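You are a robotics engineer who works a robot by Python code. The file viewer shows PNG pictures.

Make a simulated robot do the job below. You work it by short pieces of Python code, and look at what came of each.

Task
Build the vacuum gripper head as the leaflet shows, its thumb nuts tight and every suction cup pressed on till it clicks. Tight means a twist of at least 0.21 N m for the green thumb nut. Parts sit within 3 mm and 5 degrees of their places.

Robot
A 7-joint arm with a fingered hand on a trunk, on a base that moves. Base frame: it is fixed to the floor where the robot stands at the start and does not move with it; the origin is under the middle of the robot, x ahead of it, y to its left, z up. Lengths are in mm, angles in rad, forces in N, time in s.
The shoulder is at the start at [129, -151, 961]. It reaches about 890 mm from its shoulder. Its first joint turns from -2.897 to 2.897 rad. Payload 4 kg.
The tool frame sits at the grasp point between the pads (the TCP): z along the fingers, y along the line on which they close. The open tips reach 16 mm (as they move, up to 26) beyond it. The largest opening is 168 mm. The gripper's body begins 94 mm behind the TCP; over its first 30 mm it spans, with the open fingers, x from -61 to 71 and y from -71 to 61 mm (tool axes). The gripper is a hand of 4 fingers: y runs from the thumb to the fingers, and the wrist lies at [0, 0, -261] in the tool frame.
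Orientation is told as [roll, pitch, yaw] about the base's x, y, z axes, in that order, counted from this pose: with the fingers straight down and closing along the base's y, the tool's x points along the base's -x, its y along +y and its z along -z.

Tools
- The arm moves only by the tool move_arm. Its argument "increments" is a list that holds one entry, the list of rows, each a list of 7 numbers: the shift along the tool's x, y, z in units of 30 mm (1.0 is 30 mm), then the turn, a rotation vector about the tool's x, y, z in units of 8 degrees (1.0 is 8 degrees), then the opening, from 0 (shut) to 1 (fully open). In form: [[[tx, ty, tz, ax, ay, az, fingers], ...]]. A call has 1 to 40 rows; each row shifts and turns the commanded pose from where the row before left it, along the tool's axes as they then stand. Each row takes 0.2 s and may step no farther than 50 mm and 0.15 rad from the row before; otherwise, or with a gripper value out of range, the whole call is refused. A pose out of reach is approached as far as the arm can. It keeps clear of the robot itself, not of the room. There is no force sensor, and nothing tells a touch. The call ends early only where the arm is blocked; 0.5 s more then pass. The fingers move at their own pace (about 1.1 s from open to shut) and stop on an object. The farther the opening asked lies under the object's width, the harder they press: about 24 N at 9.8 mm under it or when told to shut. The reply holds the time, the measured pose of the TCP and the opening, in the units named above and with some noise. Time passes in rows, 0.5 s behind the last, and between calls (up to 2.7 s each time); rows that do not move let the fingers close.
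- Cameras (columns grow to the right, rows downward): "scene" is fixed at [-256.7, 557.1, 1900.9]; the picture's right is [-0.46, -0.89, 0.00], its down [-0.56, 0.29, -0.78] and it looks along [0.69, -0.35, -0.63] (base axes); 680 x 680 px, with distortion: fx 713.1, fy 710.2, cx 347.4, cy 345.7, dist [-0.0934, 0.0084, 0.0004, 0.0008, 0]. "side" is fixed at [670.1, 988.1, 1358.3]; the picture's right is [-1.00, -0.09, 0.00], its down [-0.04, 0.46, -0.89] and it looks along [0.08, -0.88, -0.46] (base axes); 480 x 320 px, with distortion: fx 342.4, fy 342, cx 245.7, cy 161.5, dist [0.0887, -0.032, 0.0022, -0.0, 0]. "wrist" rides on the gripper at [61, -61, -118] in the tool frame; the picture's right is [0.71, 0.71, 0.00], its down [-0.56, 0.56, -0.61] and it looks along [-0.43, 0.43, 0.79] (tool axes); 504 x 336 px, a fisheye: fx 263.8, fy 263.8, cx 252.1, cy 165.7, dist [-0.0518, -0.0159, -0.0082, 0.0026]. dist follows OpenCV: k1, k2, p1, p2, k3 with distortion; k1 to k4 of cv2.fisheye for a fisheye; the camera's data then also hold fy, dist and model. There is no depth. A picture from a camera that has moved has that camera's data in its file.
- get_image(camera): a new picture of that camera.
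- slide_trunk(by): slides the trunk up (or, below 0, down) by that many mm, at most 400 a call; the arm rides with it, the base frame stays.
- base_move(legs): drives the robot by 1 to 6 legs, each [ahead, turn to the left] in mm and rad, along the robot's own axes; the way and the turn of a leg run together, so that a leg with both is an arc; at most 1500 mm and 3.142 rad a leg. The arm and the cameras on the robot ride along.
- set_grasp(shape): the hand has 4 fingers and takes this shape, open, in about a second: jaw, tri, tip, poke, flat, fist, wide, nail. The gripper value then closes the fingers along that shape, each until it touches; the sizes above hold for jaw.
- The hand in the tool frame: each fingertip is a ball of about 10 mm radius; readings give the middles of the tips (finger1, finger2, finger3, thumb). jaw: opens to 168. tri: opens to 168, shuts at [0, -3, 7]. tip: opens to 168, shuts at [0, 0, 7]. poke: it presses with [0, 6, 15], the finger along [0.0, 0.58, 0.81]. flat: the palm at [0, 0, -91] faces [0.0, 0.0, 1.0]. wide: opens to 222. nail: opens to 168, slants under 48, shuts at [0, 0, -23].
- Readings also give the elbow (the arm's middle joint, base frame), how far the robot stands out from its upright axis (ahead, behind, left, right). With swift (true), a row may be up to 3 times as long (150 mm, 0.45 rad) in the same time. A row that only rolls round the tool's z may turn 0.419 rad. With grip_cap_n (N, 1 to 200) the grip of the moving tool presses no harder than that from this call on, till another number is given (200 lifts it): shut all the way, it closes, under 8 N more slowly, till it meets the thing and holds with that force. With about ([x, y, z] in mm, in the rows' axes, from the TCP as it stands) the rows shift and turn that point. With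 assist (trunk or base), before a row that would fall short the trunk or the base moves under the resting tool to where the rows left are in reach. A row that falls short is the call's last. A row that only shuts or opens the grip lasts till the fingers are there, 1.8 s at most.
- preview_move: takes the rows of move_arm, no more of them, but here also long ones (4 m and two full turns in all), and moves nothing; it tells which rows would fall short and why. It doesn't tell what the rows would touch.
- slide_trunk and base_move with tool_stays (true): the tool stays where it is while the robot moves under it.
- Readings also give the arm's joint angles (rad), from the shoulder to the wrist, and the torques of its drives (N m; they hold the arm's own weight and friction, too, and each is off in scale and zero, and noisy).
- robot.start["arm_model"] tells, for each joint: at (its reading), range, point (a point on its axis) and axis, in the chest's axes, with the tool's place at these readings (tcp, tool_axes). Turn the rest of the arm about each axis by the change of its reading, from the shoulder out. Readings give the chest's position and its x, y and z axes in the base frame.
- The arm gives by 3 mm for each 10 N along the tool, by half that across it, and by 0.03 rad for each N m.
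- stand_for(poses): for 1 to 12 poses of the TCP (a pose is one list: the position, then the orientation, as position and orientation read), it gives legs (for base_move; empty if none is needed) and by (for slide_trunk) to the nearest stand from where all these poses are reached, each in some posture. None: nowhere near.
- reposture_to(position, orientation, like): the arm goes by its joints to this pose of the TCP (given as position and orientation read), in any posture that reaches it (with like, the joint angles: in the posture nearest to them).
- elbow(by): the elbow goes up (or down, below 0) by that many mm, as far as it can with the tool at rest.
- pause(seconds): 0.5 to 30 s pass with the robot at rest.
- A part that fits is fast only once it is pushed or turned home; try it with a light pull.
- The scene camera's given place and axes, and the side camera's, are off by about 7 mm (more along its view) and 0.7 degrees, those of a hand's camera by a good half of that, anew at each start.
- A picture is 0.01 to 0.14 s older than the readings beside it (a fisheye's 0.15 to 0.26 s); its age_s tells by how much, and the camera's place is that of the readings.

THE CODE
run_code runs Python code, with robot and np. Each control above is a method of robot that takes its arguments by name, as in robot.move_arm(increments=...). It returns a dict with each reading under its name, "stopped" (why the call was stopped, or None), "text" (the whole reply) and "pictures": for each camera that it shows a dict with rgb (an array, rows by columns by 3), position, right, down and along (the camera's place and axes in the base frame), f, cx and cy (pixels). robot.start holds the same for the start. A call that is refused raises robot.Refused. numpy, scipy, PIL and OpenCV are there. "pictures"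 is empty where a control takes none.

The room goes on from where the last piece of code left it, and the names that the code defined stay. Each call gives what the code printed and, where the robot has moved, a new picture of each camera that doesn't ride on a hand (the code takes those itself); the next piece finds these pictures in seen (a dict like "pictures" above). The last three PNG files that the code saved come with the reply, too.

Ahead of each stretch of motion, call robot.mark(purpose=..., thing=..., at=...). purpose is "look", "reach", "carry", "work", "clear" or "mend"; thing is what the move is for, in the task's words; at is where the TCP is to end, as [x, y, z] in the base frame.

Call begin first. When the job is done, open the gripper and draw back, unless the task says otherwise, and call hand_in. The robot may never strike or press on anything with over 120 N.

Request:
begin()

```text
The code runs in /workdir/runs/start0.
clock: 0.0
position: [327.6, -206.3, 1127.3]
orientation: [0.0, 0.0, -0.002]
width: 167.9
shape: jaw
fingertips: [[92.2, 0.2, 7.5], [0.2, 93.3, 7.0], [-94.0, -0.3, 7.4], [0.0, -92.7, 6.3]]
joint angles: [1.14, -0.862, -0.4, 1.773, -0.002, 1.768, -1.847]
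joint torques: [-0.35, 0.02, -3.11, -6.69, -0.04, 0.02, 0.01]
elbow: [63.0, -132.9, 1296.9]
trunk travel left (down, up): [-525.0, 65.0]
robot x, y, heading: [0.8, 3.6, 0.003]
stands out: [432.0, 255.0, 267.0, 312.0]
chest position: [-0.1, 0.2, 1040.8]
chest axes: [[1.0, 0.0, 0.0], [0.0, 1.0, 0.0], [0.0, 0.0, 1.0]]
at 0 s; pictures: scene, side
```

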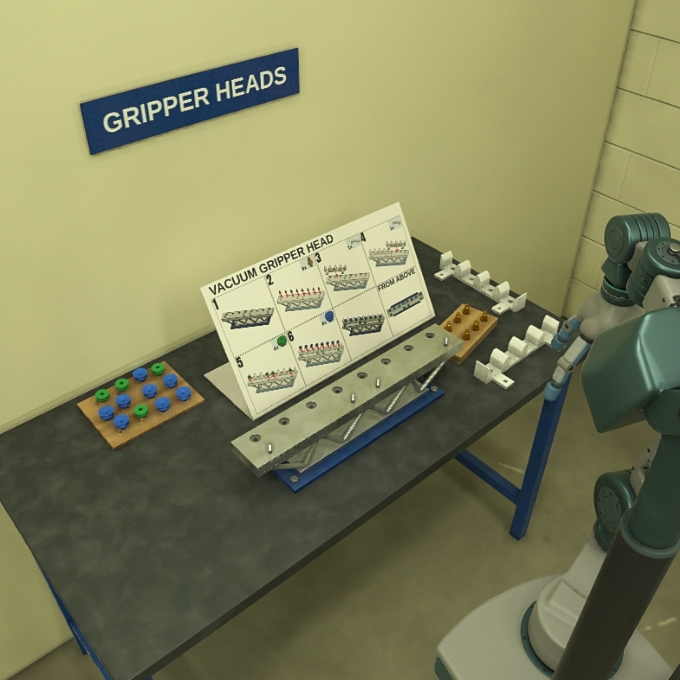

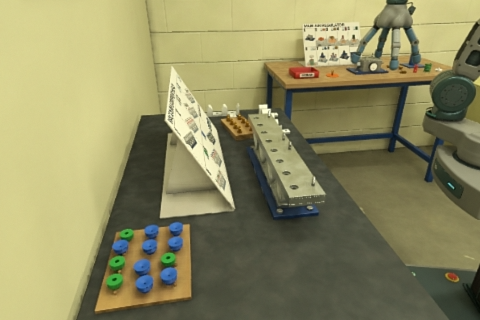

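```python
from PIL import Image
import cv2, json
print(robot.start.keys())
for k,v in robot.start.items():
    if k not in('pictures','text'): print(k,v)
P=robot.start['pictures']
for k,v in P.items(): print(k,{a:b for a,b in v.items() if a!='rgb'})
def crop(rgb,box,s,name):
    im=Image.fromarray(rgb).crop(box); im=im.resize((int(im.width*s),int(im.height*s)),Image.LANCZOS); im.save(name)
crop(P['scene']['rgb'],(190,190,450,430),4.5,'a.png')
crop(P['scene']['rgb'],(400,230,580,410),6,'b.png')
w=robot.get_image(camera='wrist')
print(w.keys())
W=w['pictures']['wrist']; print({a:b for a,b in W.items() if a!='rgb'})
crop(W['rgb'],(0,0,504,336),2,'c.png')
```

```text
dict_keys(['stopped', 'text', 'clock', 'position', 'orientation', 'width', 'shape', 'fingertips', 'joint angles', 'joint torques', 'elbow', 'trunk travel left (down, up)', 'robot x, y, heading', 'stands out', 'chest position', 'chest axes', 'pictures', 'arm_model'])
stopped None
clock 0.0
position [327.6, -206.3, 1127.3]
orientation [0.0, 0.0, -0.002]
width 167.9
shape jaw
fingertips [[92.2, 0.2, 7.5], [0.2, 93.3, 7.0], [-94.0, -0.3, 7.4], [0.0, -92.7, 6.3]]
joint angles [1.14, -0.862, -0.4, 1.773, -0.002, 1.768, -1.847]
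joint torques [-0.35, 0.02, -3.11, -6.69, -0.04, 0.02, 0.01]
elbow [63.0, -132.9, 1296.9]
trunk travel left (down, up) [-525.0, 65.0]
robot x, y, heading [0.8, 3.6, 0.003]
stands out [432.0, 255.0, 267.0, 312.0]
chest position [-0.1, 0.2, 1040.8]
chest axes [[1.0, 0.0, 0.0], [0.0, 1.0, 0.0], [0.0, 0.0, 1.0]]
arm_model {'at': [1.13918, -0.86202, -0.39898, 1.77238, -0.00105, 1.76802, -1.84691], 'range': [[-2.86234, 2.86234], [-2.35619, 2.35619], [-1.46608, 2.05949], [0.03491, 2.56563], [-1.46608, 1.46608], [-2.00713, 2.00713], [-3.00197, 3.00197]], 'point': [[60.0, 0.0, -159.7], [129.5, -150.7, -79.7], [129.5, -150.7, 0.1], [63.4, -131.9, 255.7], [256.1, -186.8, 332.4], [326.7, -206.8, 347.1], [326.7, -206.8, 277.1]], 'axis': [[0.0, 0.0, -1.0], [0.0, 0.0, -1.0], [0.2737, 0.9618, 0.0], [0.2737, 0.9618, 0.0], [0.1885, -0.0537, -0.9806], [0.2727, 0.9621, -0.0002], [-0.0001, -0.0002, -1.0]], 'slides': [False, False, False, False, False, False, False], 'tcp': [326.7, -206.8, 86.3], 'tool_axes': [[-1.0, 0.0001, 0.0001], [0.0001, 1.0, -0.0002], [-0.0001, -0.0002, -1.0]]}
scene {'position': array([-256.7,  557.1, 1900.9]), 'right': array([-0.4558, -0.8901,  0.    ]), 'down': array([-0.559 ,  0.2863, -0.7781]), 'along': array([ 0.6926, -0.3547, -0.6281]), 'f': 713.1, 'cx': 347.4, 'cy': 345.7, 'fy': 710.2, 'dist': array([-0.0934,  0.0084,  0.0004,  0.0008,  0.    ]), 'model': 'radial', 'age_s': 0.09}
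wrist {'position': array([ 263.7, -269.4, 1246.6]), 'right': array([-7.073e-01,  7.070e-01,  2.000e-04]), 'down': array([0.5584, 0.5585, 0.6135]), 'along': array([ 0.4336,  0.434 , -0.7897]), 'f': 263.8, 'cx': 252.1, 'cy': 165.7, 'fy': 263.8, 'dist': array([-0.0518, -0.0159, -0.0082,  0.0026]), 'model': 'fisheye', 'age_s': 0.192}
side {'position': array([ 670.1,  988.1, 1358.3]), 'right': array([-0.996 , -0.0896,  0.    ]), 'down': array([-0.0413,  0.4591, -0.8874]), 'along': array([ 0.0795, -0.8838, -0.461 ]), 'f': 342.4, 'cx': 245.7, 'cy': 161.5, 'fy': 342.0, 'dist': array([ 0.0887, -0.032 ,  0.0022, -0.    ,  0.    ]), 'model': 'radial', 'age_s': 0.098}
dict_keys(['stopped', 'text', 'taken', 'pictures'])
{'position': array([ 263.7, -269.4, 1246.6]), 'right': array([-7.073e-01,  7.070e-01,  2.000e-04]), 'down': array([0.5584, 0.5585, 0.6135]), 'along': array([ 0.4336,  0.434 , -0.7897]), 'f': 263.8, 'cx': 252.1, 'cy': 165.7, 'fy': 263.8, 'dist': array([-0.0518, -0.0159, -0.0082,  0.0026]), 'model': 'fisheye', 'age_s': 0.192}
at 0 s; pictures: a.png, b.png, c.png
```

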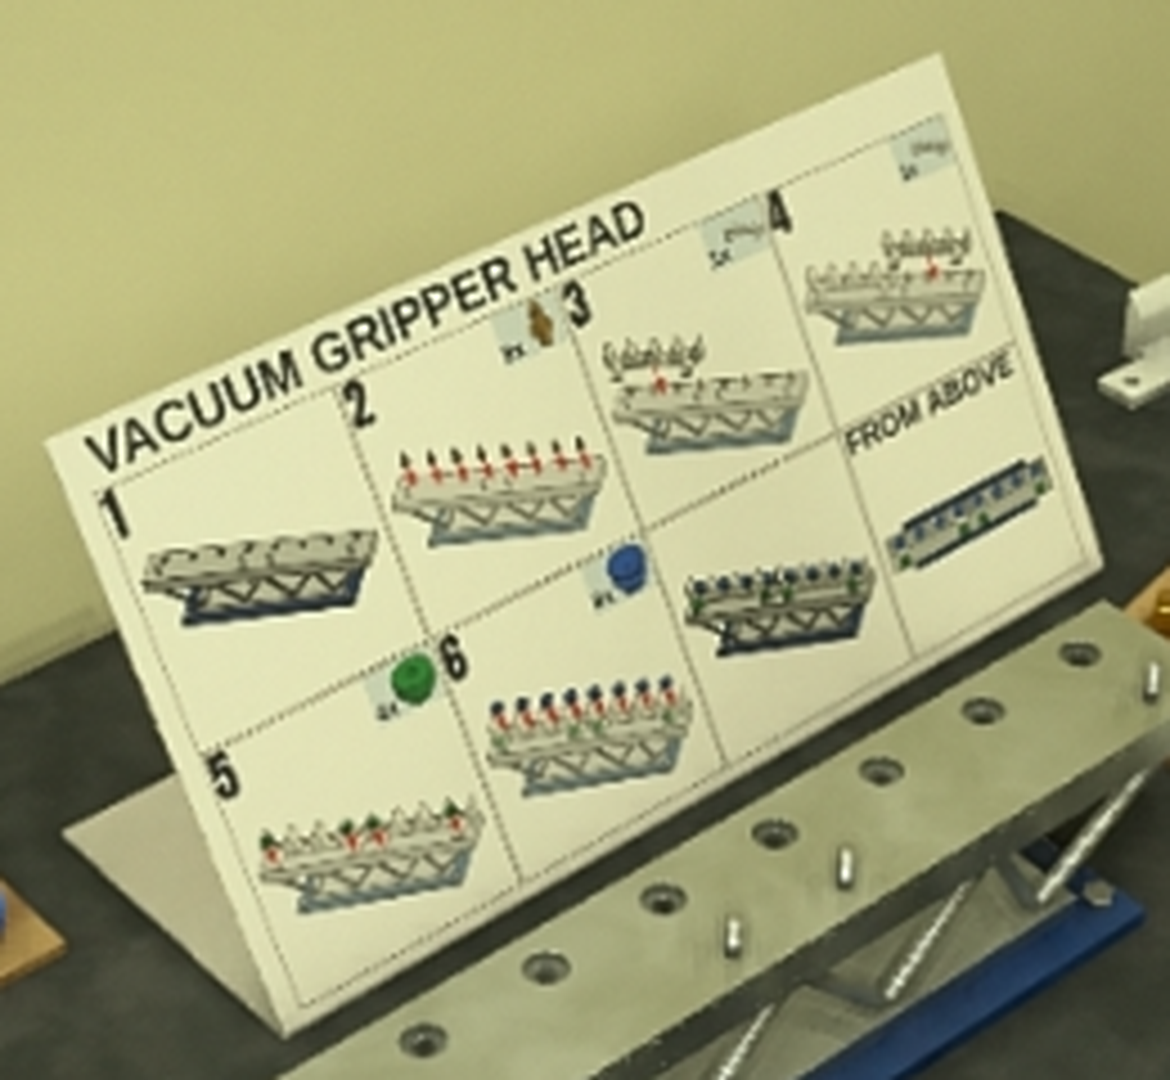

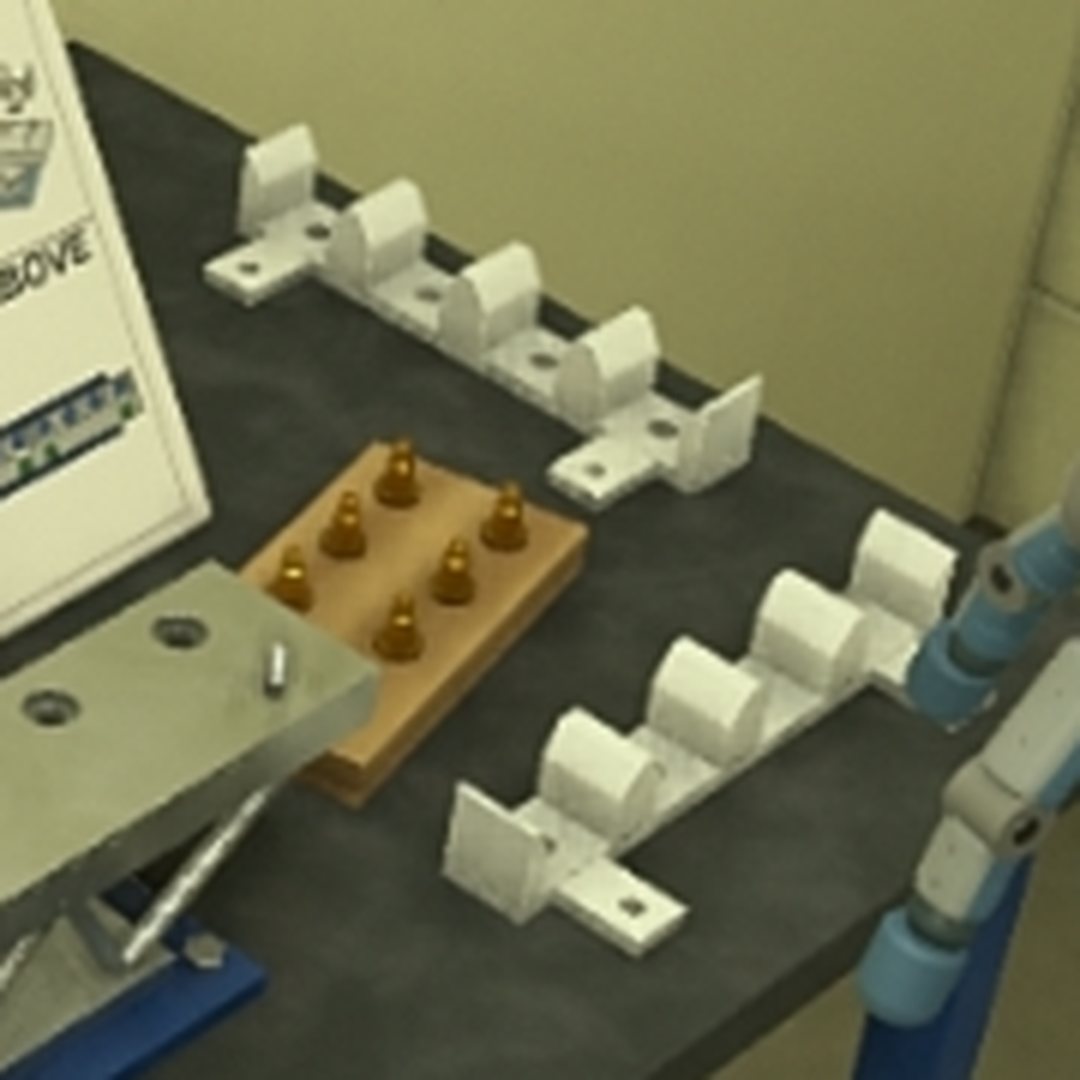

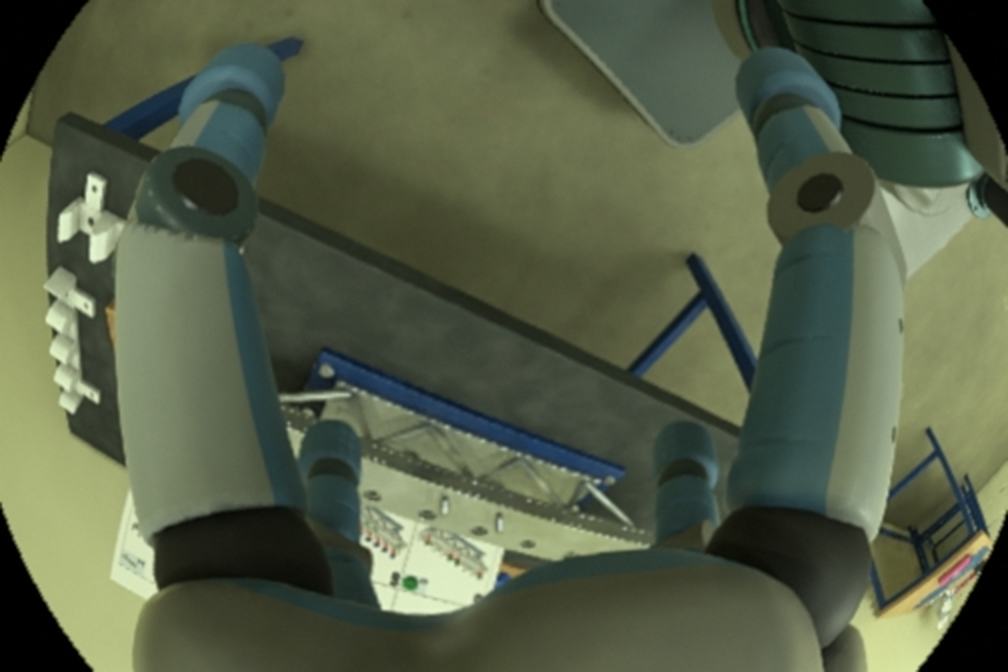

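```python
def avg(cam,n=8):
    acc=None
    for i in range(n):
        p=robot.get_image(camera=cam)['pictures'][cam]
        acc=p['rgb'].astype(float) if acc is None else acc+p['rgb']
    q=dict(p); q['rgb']=np.clip(acc/n,0,255).astype(np.uint8); q['f64']=acc/n
    return q
S0=avg('scene',16); D0=avg('side',16)
crop(S0['rgb'],(220,310,480,500),5,'a.png')
crop(S0['rgb'],(70,350,220,460),8,'b.png')
crop(D0['rgb'],(190,90,340,230),7,'c.png')
print(robot.get_image(camera='scene')['text'])
```

```text
taken
at 0 s; pictures: a.png, b.png, c.png
```

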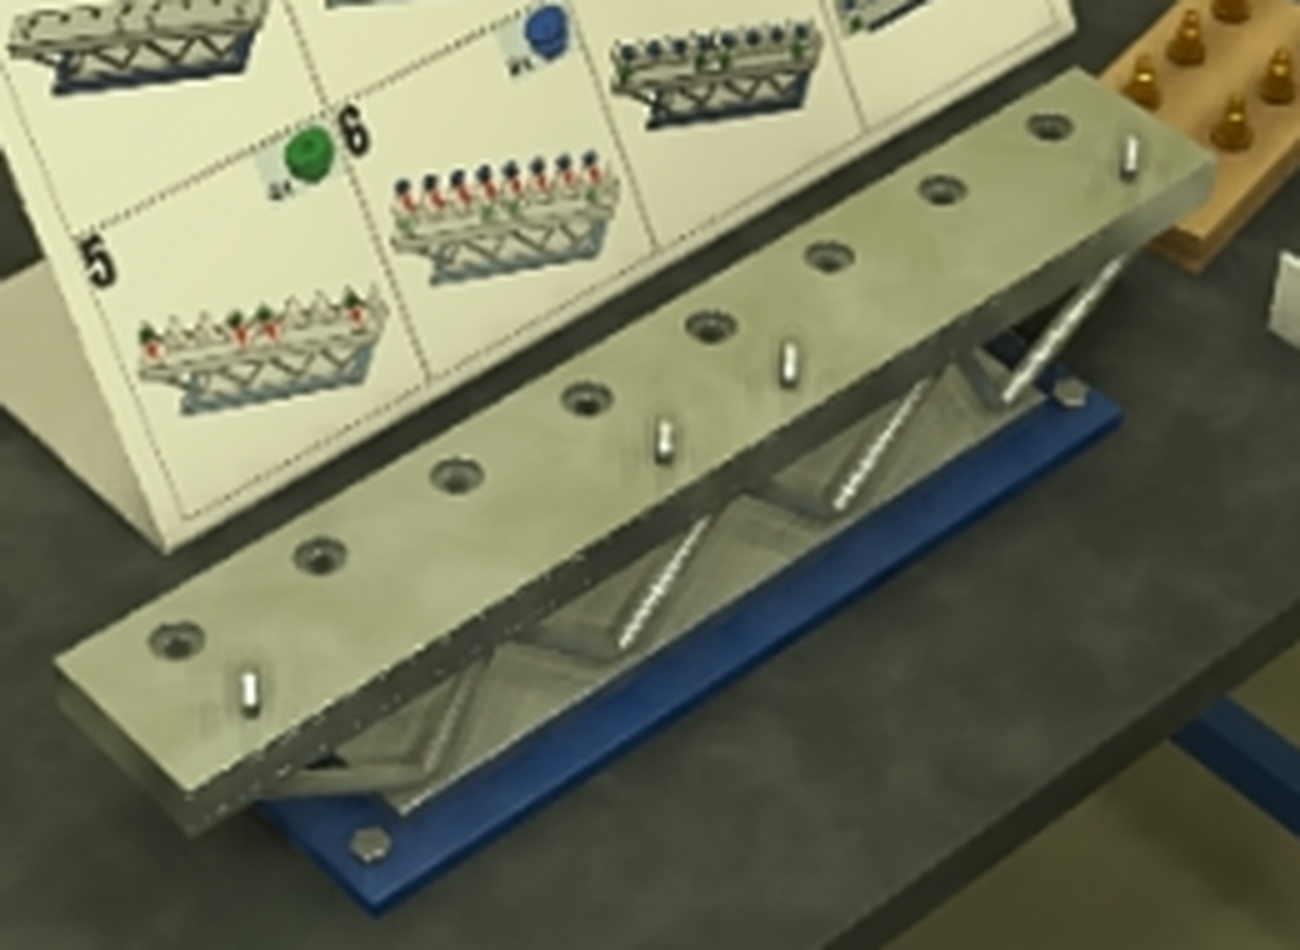

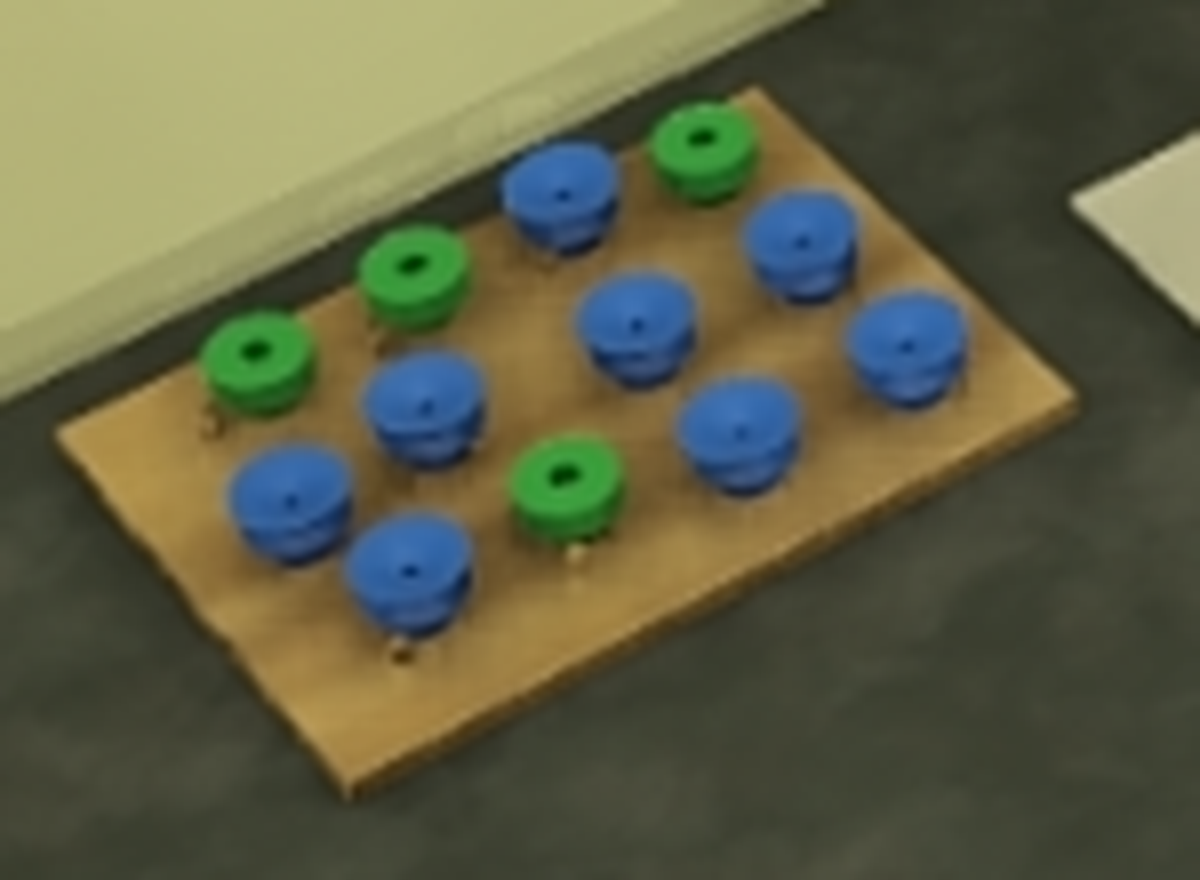

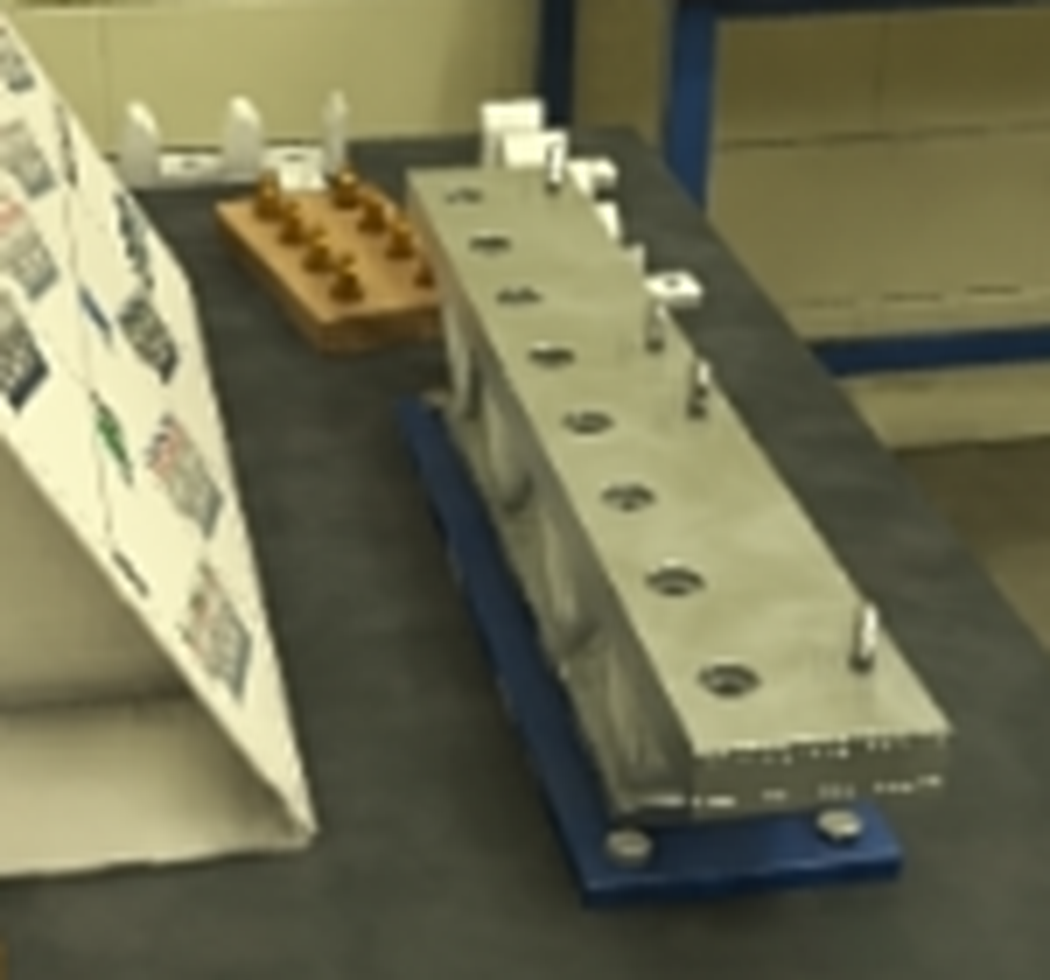

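```python
from scipy.spatial.transform import Rotation as Rot
from scipy.optimize import least_squares
np.set_printoptions(precision=2,suppress=True,linewidth=150)
def camR(c):
    M=np.array([c['right'],c['down'],c['along']],float)
    u,s,vt=np.linalg.svd(M); return u@vt
def Kof(c): return np.array([[c['f'],0,c['cx']],[0,c['fy'],c['cy']],[0,0,1.]])
def proj(c,X):
    X=np.atleast_2d(np.array(X,float)); Y=(X-c['position'])@camR(c).T
    if c['model']=='fisheye':
        r=np.hypot(Y[:,0],Y[:,1]); th=np.arctan2(r,Y[:,2]); k=c['dist']
        td=th*(1+k[0]*th**2+k[1]*th**4+k[2]*th**6+k[3]*th**8)
        s=td/np.maximum(r,1e-9)
        return np.c_[c['f']*Y[:,0]*s+c['cx'],c['fy']*Y[:,1]*s+c['cy']]
    x=Y[:,0]/Y[:,2]; y=Y[:,1]/Y[:,2]; k1,k2,p1,p2,k3=c['dist']; r2=x*x+y*y
    s=1+k1*r2+k2*r2**2+k3*r2**3
    return np.c_[c['f']*(x*s+2*p1*x*y+p2*(r2+2*x*x))+c['cx'],c['fy']*(y*s+p1*(r2+2*y*y)+2*p2*x*y)+c['cy']]
def ray(c,uv):
    uv=np.atleast_2d(np.array(uv,float))
    if c['model']=='fisheye':
        x=(uv[:,0]-c['cx'])/c['f']; y=(uv[:,1]-c['cy'])/c['fy']; td=np.hypot(x,y); th=td.copy(); k=c['dist']
        for i in range(30):
            th-= (th*(1+k[0]*th**2+k[1]*th**4+k[2]*th**6+k[3]*th**8)-td)/(1+3*k[0]*th**2+5*k[1]*th**4+7*k[2]*th**6+9*k[3]*th**8)
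        s=np.sin(th)/np.maximum(td,1e-9); d=np.c_[x*s,y*s,np.cos(th)]
    else:
        n=cv2.undistortPointsIter(uv.reshape(-1,1,2),Kof(c),np.array(c['dist'],float),None,None,(3,50,1e-10)).reshape(-1,2)
        d=np.c_[n,np.ones(len(n))]; d/=np.linalg.norm(d,axis=1)[:,None]
    return d@camR(c)
def onz(c,uv,z):
    d=ray(c,uv); return c['position']+d*((z-c['position'][2])/d[:,2])[:,None]
def tri(obs):
    A=np.zeros((3,3)); b=np.zeros(3)
    for c,uv in obs:
        d=ray(c,uv)[0]; M=np.eye(3)-np.outer(d,d); A+=M; b+=M@c['position']
    X=np.linalg.solve(A,b)
    return X,[ (proj(c,X)[0]-uv) for c,uv in obs]
def uc(p,box,s): # crop px -> image px
    p=np.array(p,float); return (p+0.5)/s-0.5+np.array(box[:2])
hs=[(177,640),(320,555),(456,476),(587,399),(711,326),(829,257),(942,190),(1050,127)]
hd=[(728,680),(675,581),(628,497),(587,422),(551,356),(519,296),(490,244),(464,195)]
for a,b in zip(hs,hd):
    print(tri([(S0,uc(a,(220,310),5)),(D0,uc(b,(190,90),7))]))
for a,b in [((251,712),(862,667)),((665,459),(697,413)),((790,382),(655,348)),((1130,175),(553,190)),((55,660),(697,752)),((190,793),(950,730)),((1078,66),(408,173)),((377,905),(900,858))]:
    print(tri([(S0,uc(a,(220,310),5)),(D0,uc(b,(190,90),7))]))
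crop(D0['rgb'],(90,210,210,320),9,'c.png')
crop(S0['rgb'],(425,240,570,395),8,'b.png')
```

```text
(array([624.97, 297.38, 944.38]), [array([-0.64,  4.24]), array([-1.91, -2.84])])
(array([641.34, 232.89, 944.99]), [array([-0.45,  4.06]), array([-1.71, -2.57])])
(array([657.93, 168.56, 944.57]), [array([-0.29,  3.79]), array([-1.52, -2.3 ])])
(array([674.53, 103.66, 944.57]), [array([-0.18,  3.61]), array([-1.38, -2.11])])
(array([691.02,  39.27, 944.62]), [array([-0.08,  3.46]), array([-1.26, -1.95])])
(array([707.28, -24.82, 945.01]), [array([-0.01,  3.15]), array([-1.11, -1.73])])
(array([723.99, -89.37, 944.74]), [array([0.04, 3.13]), array([-1.07, -1.68])])
(array([ 740.28, -153.68,  945.09]), [array([0.08, 2.84]), array([-0.94, -1.49])])
(array([580.07, 286.52, 944.73]), [array([-0.66,  3.96]), array([-1.78, -2.56])])
(array([629.94,  92.24, 944.87]), [array([-0.22,  3.56]), array([-1.34, -2.02])])
(array([646.56,  27.55, 944.96]), [array([-0.13,  3.53]), array([-1.27, -1.94])])
(array([ 696.19, -166.03,  944.94]), [array([0.05, 3.04]), array([-0.98, -1.56])])
(array([636.18, 341.01, 943.92]), [array([-0.73,  4.27]), array([-2.02, -3.  ])])
(array([555.27, 320.34, 943.28]), [array([-0.83,  4.11]), array([-1.95, -2.73])])
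(array([ 771.87, -188.48,  944.12]), [array([0.13, 3.14]), array([-1.04, -1.65])])
(array([555.45, 253.59, 845.34]), [array([-0.83,  3.83]), array([-1.71, -2.44])])
at 0 s; pictures: c.png, b.png
```

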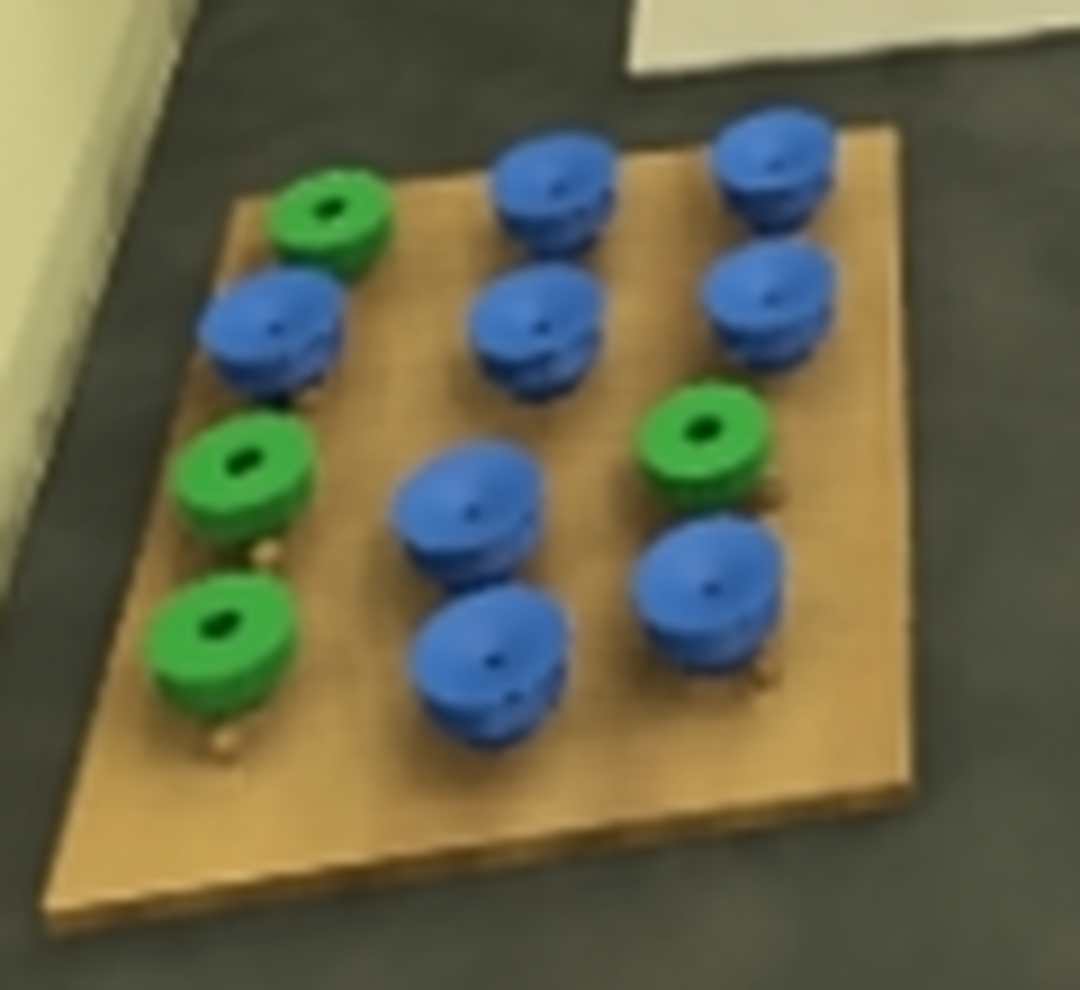

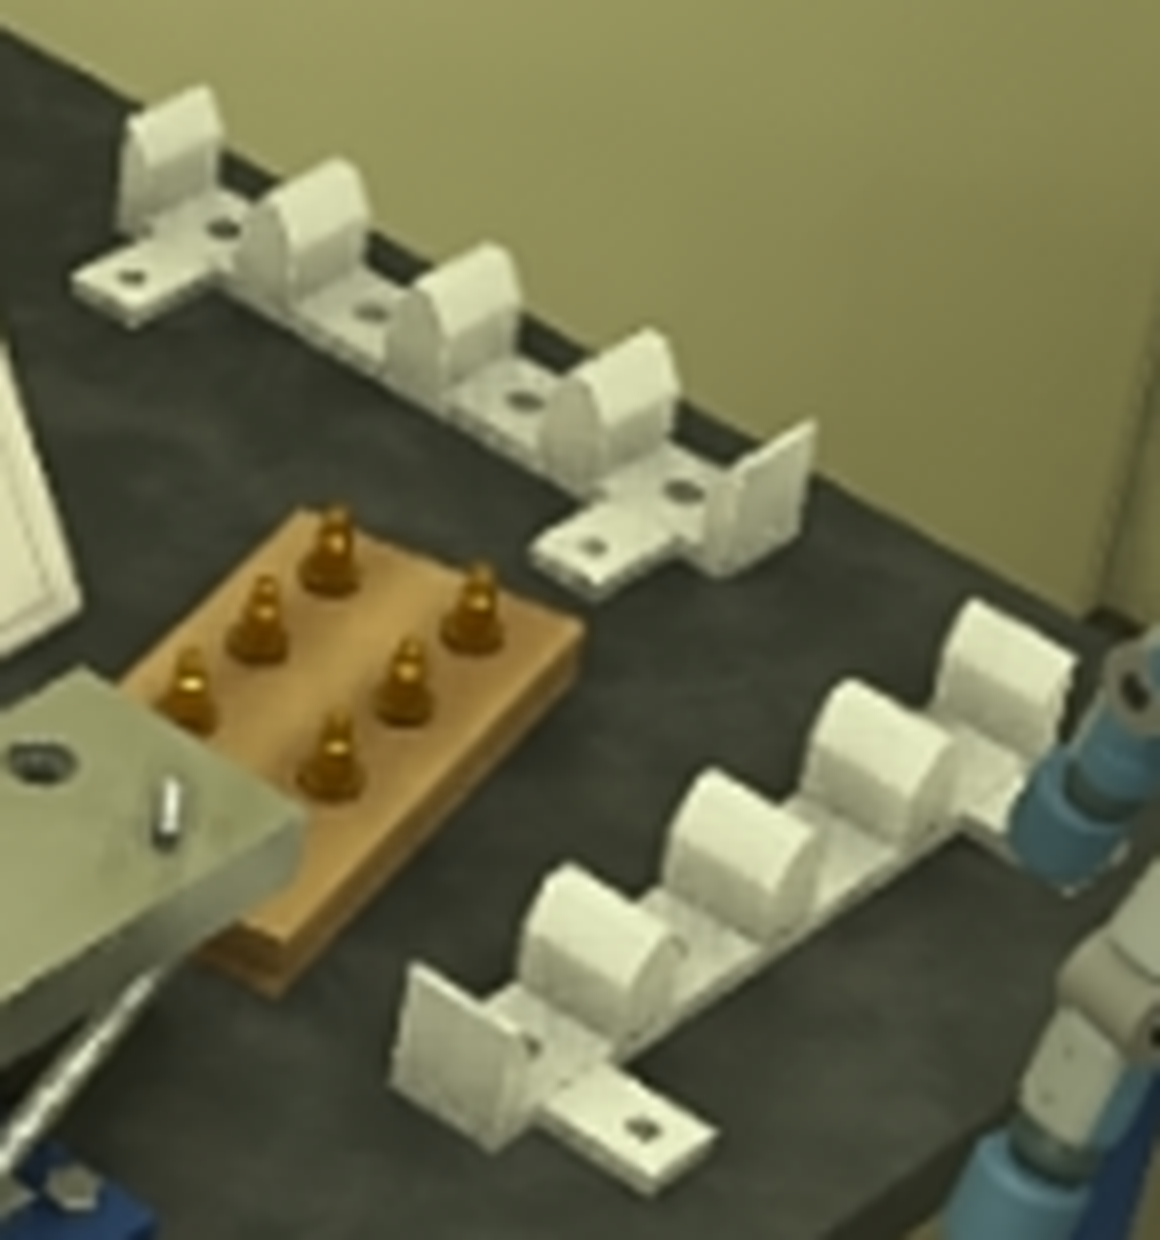

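```python
# tray of cups
sT=lambda p:uc(p,(70,350),8); dT=lambda p:uc(p,(90,210),9)
prs={'g1':((256,350),(220,625)),'g2':((412,264),(243,461)),'g3':((702,137),(330,208)),'g4':((565,475),(704,430)),
'c1':((291,500),(493,659)),'c2':((425,406),(474,511)),'c3':((636,324),(542,326)),'c4':((802,241),(560,186)),'c5':((562,194),(276,327)),'c6':((409,570),(712,587)),'c7':((740,431),(771,296)),'c8':((907,345),(777,162)),
't1':((55,432),(45,908)),'t2':((348,785),(910,778)),'t3':((1078,395),(896,127)),'t4':((755,87),(238,203))}
for k,(a,b) in prs.items(): print(k,tri([(S0,sT(a)),(D0,dT(b))]))
sB=lambda p:uc(p,(425,240),8); dB=lambda p:uc(p,(190,90),7)
for k,(a,b) in {'st1':((338,512),(270,175)),'st2':((482,567),(345,168)),'trayc':((303,510),(217,207)),'ear':((643,1128),(672,284)),'earb':((595,545),(298,172)),'holeb':((684,490),(297,157))}.items(): print(k,tri([(S0,sB(a)),(D0,dB(b))]))
# leaflet
sL=lambda p:uc(p,(190,190),4.5)
c4=np.array([sL((45,440)),sL((940,52)),sL((1105,565)),sL((287,1037))])
for k,a,b in [('TL',c4[0],(171.5,66)),('BL',c4[3],dB((318,828))),('BR',c4[2],dB((190,280)))]: print(k,tri([(S0,a),(D0,np.array(b))]))
H=cv2.getPerspectiveTransform(np.float32([[0,0],[1800,0],[1800,1000],[0,1000]]),np.float32(c4))
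im=cv2.warpPerspective(S0['f64'].astype(np.float32),H,(1800,1000),flags=cv2.INTER_LANCZOS4|cv2.WARP_INVERSE_MAP)
im=im+1.0*(im-cv2.GaussianBlur(im,(0,0),6))
Image.fromarray(np.clip(im,0,255).astype(np.uint8)).save('a.png')
crop(D0['rgb'],(0,0,480,320),3,'b.png')
```

```text
g1 (array([967.06, 524.24, 864.59]), [array([-0.6 ,  4.84]), array([-2.8 , -4.81])])
g2 (array([983.13, 477.59, 863.98]), [array([-0.41,  4.74]), array([-2.7, -4.4])])
g3 (array([999.58, 391.12, 863.49]), [array([-0.18,  4.65]), array([-2.51, -3.88])])
g4 (array([883.08, 461.15, 863.85]), [array([-0.69,  4.68]), array([-2.47, -4.18])])
c1 (array([907.06, 528.59, 863.34]), [array([-0.81,  4.69]), array([-2.61, -4.67])])
c2 (array([926.56, 488.05, 863.07]), [array([-0.64,  4.75]), array([-2.61, -4.45])])
c3 (array([932.53, 428.62, 862.87]), [array([-0.47,  4.8 ]), array([-2.53, -4.14])])
c4 (array([945.45, 378.27, 862.83]), [array([-0.3 ,  4.55]), array([-2.34, -3.7 ])])
c5 (array([995.49, 432.62, 862.02]), [array([-0.28,  4.65]), array([-2.59, -4.08])])
c6 (array([867.33, 506.7 , 863.6 ]), [array([-0.87,  4.63]), array([-2.5 , -4.43])])
c7 (array([880.73, 414.59, 862.29]), [array([-0.55,  4.47]), array([-2.27, -3.74])])
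c8 (array([893.22, 364.66, 862.21]), [array([-0.4 ,  4.36]), array([-2.15, -3.45])])
t1 (array([978.68, 580.41, 848.45]), [array([-0.8 ,  4.78]), array([-2.83, -5.28])])
t2 (array([817.57, 538.18, 846.71]), [array([-1.15,  4.4 ]), array([-2.4 , -4.47])])
t3 (array([872.94, 325.78, 844.47]), [array([-0.42,  4.28]), array([-2.02, -3.24])])
t4 (array([1036.4 ,  368.41,  844.91]), [array([-0.12,  4.71]), array([-2.55, -3.88])])
st1 (array([ 866.94, -346.49,  884.31]), [array([0.18, 3.08]), array([-0.99, -1.57])])
st2 (array([ 825.38, -370.75,  881.86]), [array([0.16, 3.31]), array([-1.03, -1.64])])
trayc (array([ 901.69, -360.5 ,  858.17]), [array([0.18, 3.09]), array([-1.01, -1.58])])
ear (array([ 629.23, -289.51,  845.42]), [array([-0.05,  2.66]), array([-0.81, -1.25])])
earb (array([ 861.28, -445.  ,  848.  ]), [array([0.09, 1.46]), array([-0.46, -0.71])])
holeb (array([ 869.13, -486.51,  846.58]), [array([0.16, 2.88]), array([-0.88, -1.39])])
TL (array([ 863.02,  301.97, 1182.59]), [array([ -4.66, -16.76]), array([10.11, 13.72])])
BL (array([768.03, 253.34, 844.05]), [array([-0.4 ,  3.36]), array([-1.47, -2.29])])
BR (array([ 906.47, -283.89,  842.6 ]), [array([0.16, 3.46]), array([-1.17, -1.82])])
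at 0 s; pictures: a.png, b.png
```

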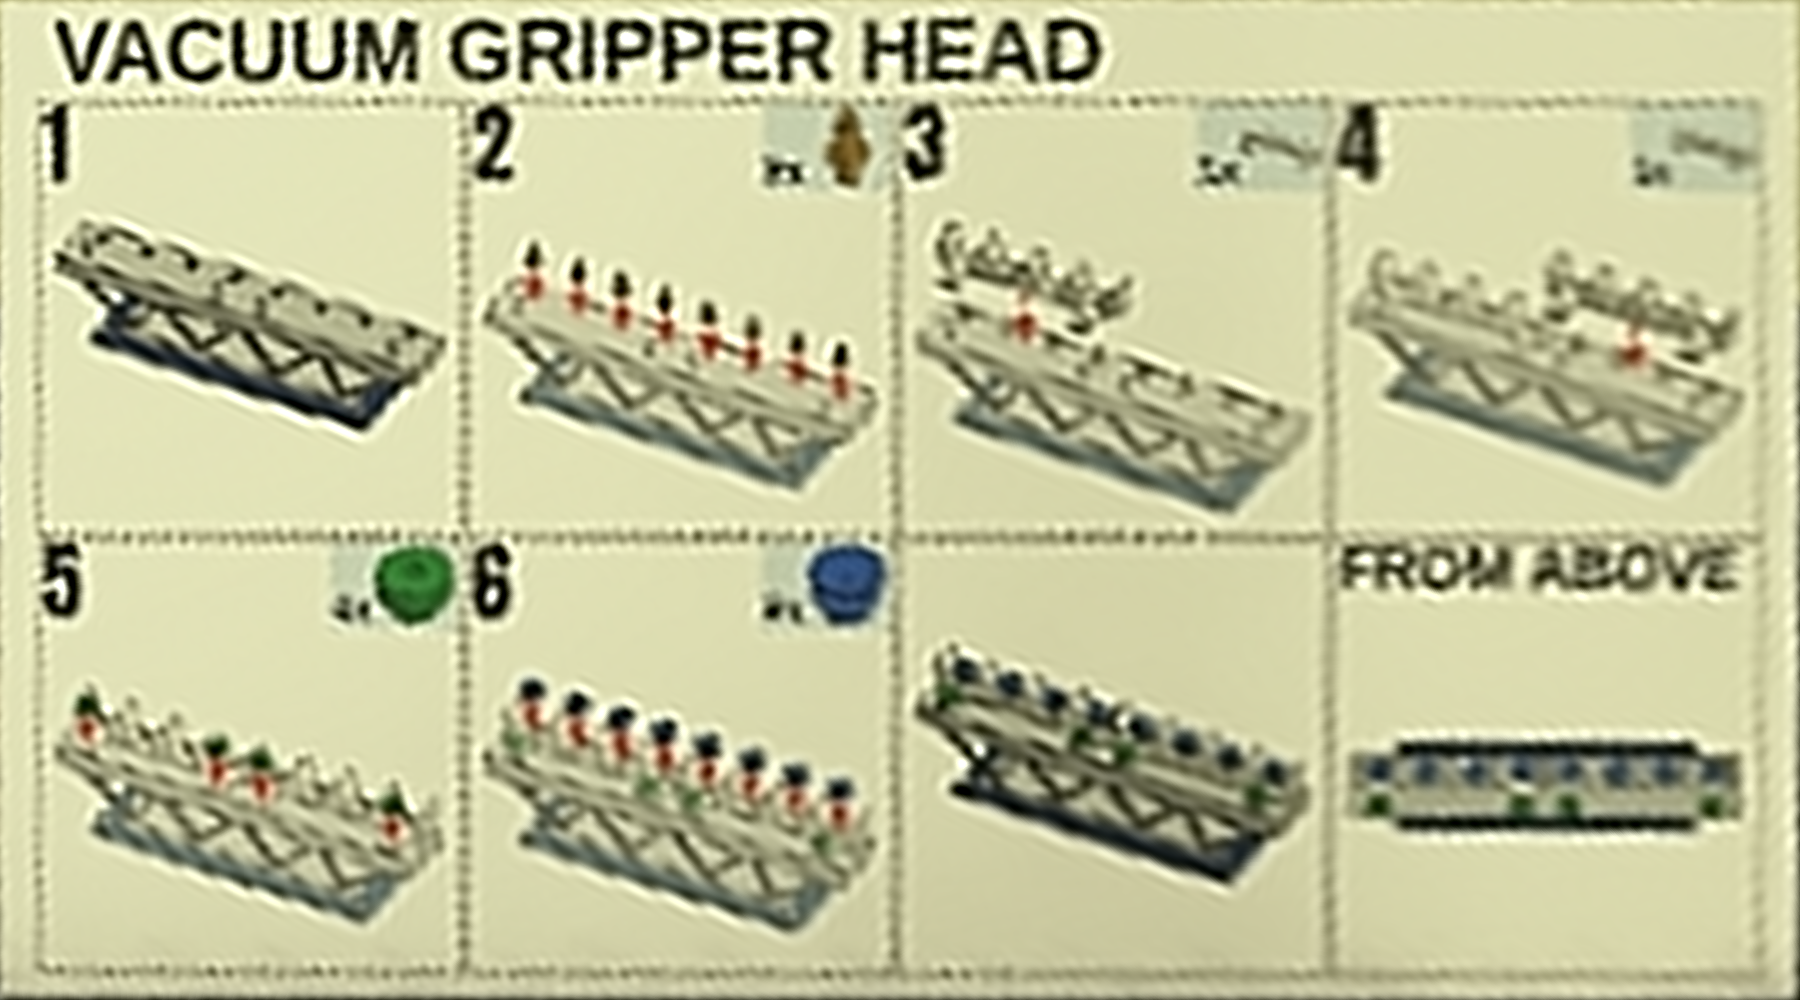

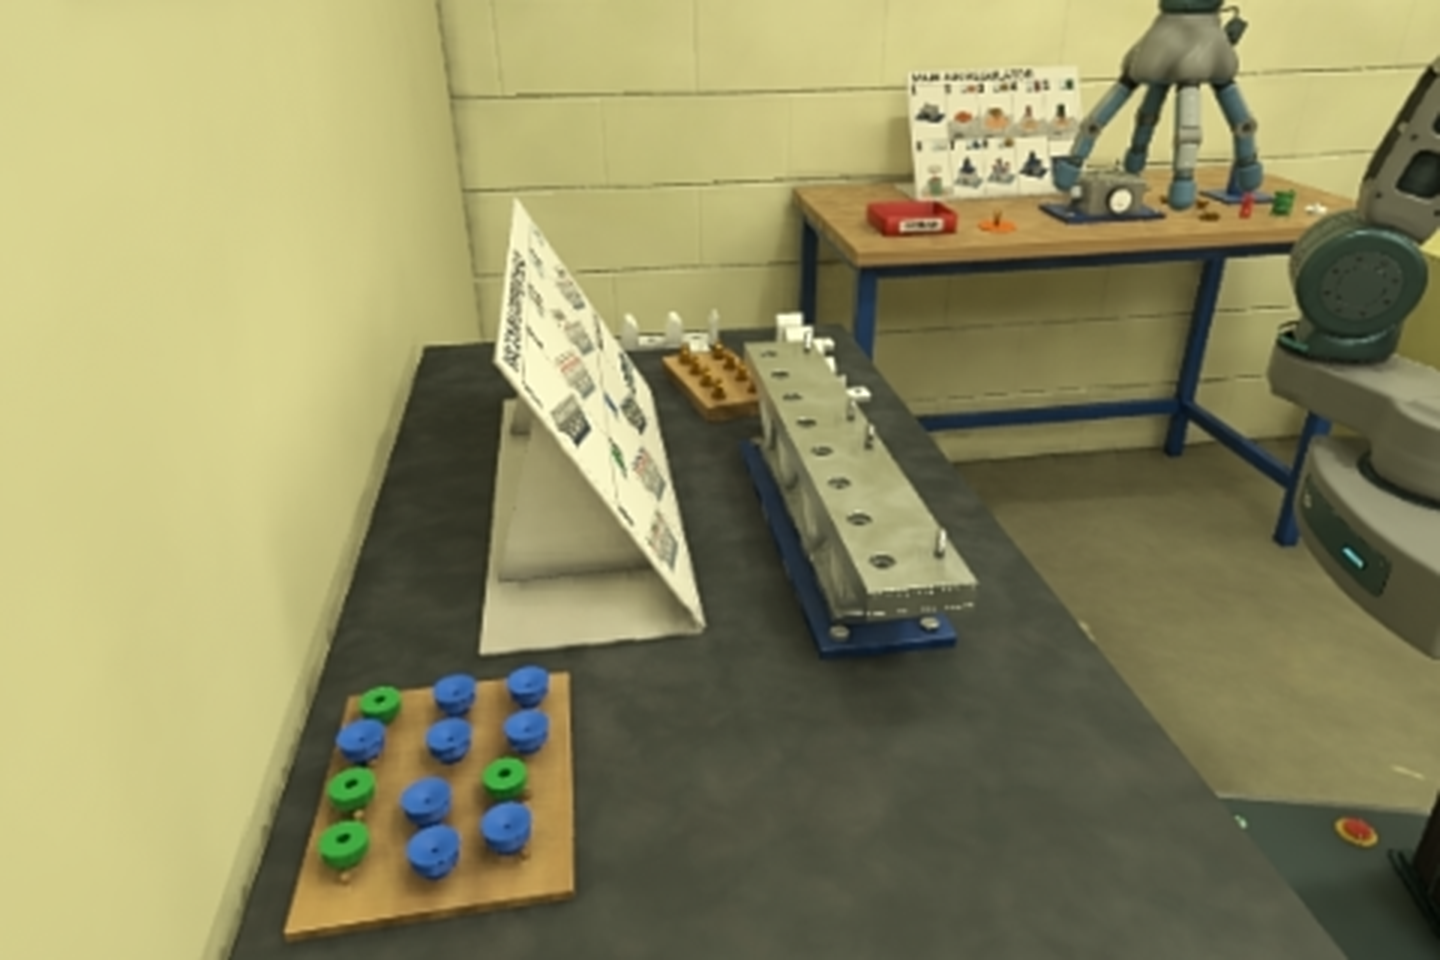

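```python
print('TL',tri([(S0,c4[0]),(D0,np.array((165.3,119.5)))]))
print('TR',tri([(S0,c4[1]),(D0,np.array((171.8,66.5)))]))
zt=838
for n,p in dict(front1=(135,672),front2=(400,478),front3=(540,387),backL=(0,436),backM=(170,352),backR=(412,237),right=(545,308),leftedge=(0,500)).items(): print(n,onz(S0,p,zt))
for n,p in dict(backR=(141,115),frontR=(280,109),front=(449,319),back=(77,319)).items(): print(n,onz(D0,p,zt))
print('stems',onz(S0,[sB(p) for p in [(330,575),(258,643),(188,712),(472,632),(403,703),(332,778)]],860))
print('tray',onz(S0,[sB(p) for p in [(303,510),(587,625),(280,940)]],858))
print('barA',onz(S0,[sB(p) for p in [(643,1128),(525,1045)]],846))
print('barB',onz(S0,[sB(p) for p in [(132,277),(595,545),(224,228),(372,313),(525,400),(684,490)]],846))
print('floor',onz(S0,[(437,660),(440,640),(490,603),(540,578),(520,538)],0))
crop(S0['rgb'],(400,180,680,680),2.6,'a.png')
crop(D0['rgb'],(330,0,480,320),4,'b.png')
crop(D0['rgb'],(345,0,435,80),12,'c.png')
for ps in ([[860,-350,880,0,0,0.25],[625,297,970,0,0,0.25],[740,-154,970,0,0,0.25]],[[860,-350,880,0,0,0.25],[625,297,970,0,0,0.25],[960,-460,870,0,0,0.25]],[[1000,391,860,0,0,0.25],[967,524,860,0,0,0.25],[740,-154,970,0,0,0.25],[580,286,970,0,0,0.25]]):
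    print(robot.stand_for(poses=ps)['text'])
```

```text
TL (array([ 916.75,  285.74, 1096.75]), [array([0.62, 4.37]), array([-2.31, -3.41])])
TR (array([1055.65, -254.52, 1094.97]), [array([0.72, 3.81]), array([-1.48, -2.32])])
front1 [[349.46 614.71 838.  ]]
front2 [[505.06  52.78 838.  ]]
front3 [[ 589.02 -357.91  838.  ]]
backL [[978.34 742.96 838.  ]]
backM [[1085.29  340.71  838.  ]]
backR [[1283.48 -444.89  838.  ]]
right [[ 822.27 -563.57  838.  ]]
leftedge [[798.73 763.35 838.  ]]
backR [[1260.27 -412.92  838.  ]]
frontR [[ 648.15 -553.8   838.  ]]
front [[360.51 541.62 838.  ]]
back [[995.97 600.66 838.  ]]
stems [[ 878.22 -353.78  860.  ]
 [ 858.93 -313.96  860.  ]
 [ 839.55 -275.67  860.  ]
 [ 833.77 -375.75  860.  ]
 [ 813.77 -336.    860.  ]
 [ 793.09 -295.92  860.  ]]
tray [[ 913.23 -367.85  858.  ]
 [ 822.69 -411.39  858.  ]
 [ 739.4  -241.27  858.  ]]
barA [[ 635.93 -294.56  846.  ]
 [ 680.13 -286.18  846.  ]]
barB [[1065.98 -404.16  846.  ]
 [ 868.66 -450.54  846.  ]
 [1077.57 -449.12  846.  ]
 [1011.   -464.03  846.  ]
 [ 945.43 -479.21  846.  ]
 [ 880.25 -494.57  846.  ]]
floor [[ 484.77 -101.7     0.  ]
 [ 532.   -141.59   -0.  ]
 [ 563.1  -336.83   -0.  ]
 [ 561.41 -522.76    0.  ]
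 [ 710.05 -559.51    0.  ]]
legs: [[225.0, 0.0], [0.0, 0.524]]
by: 0.0
legs: [[0.0, -0.464], [335.4, 0.0], [0.0, 0.988]]
by: 0.0
legs: None
by: None
at 0 s; pictures: scene, side, a.png, b.png, c.png
```

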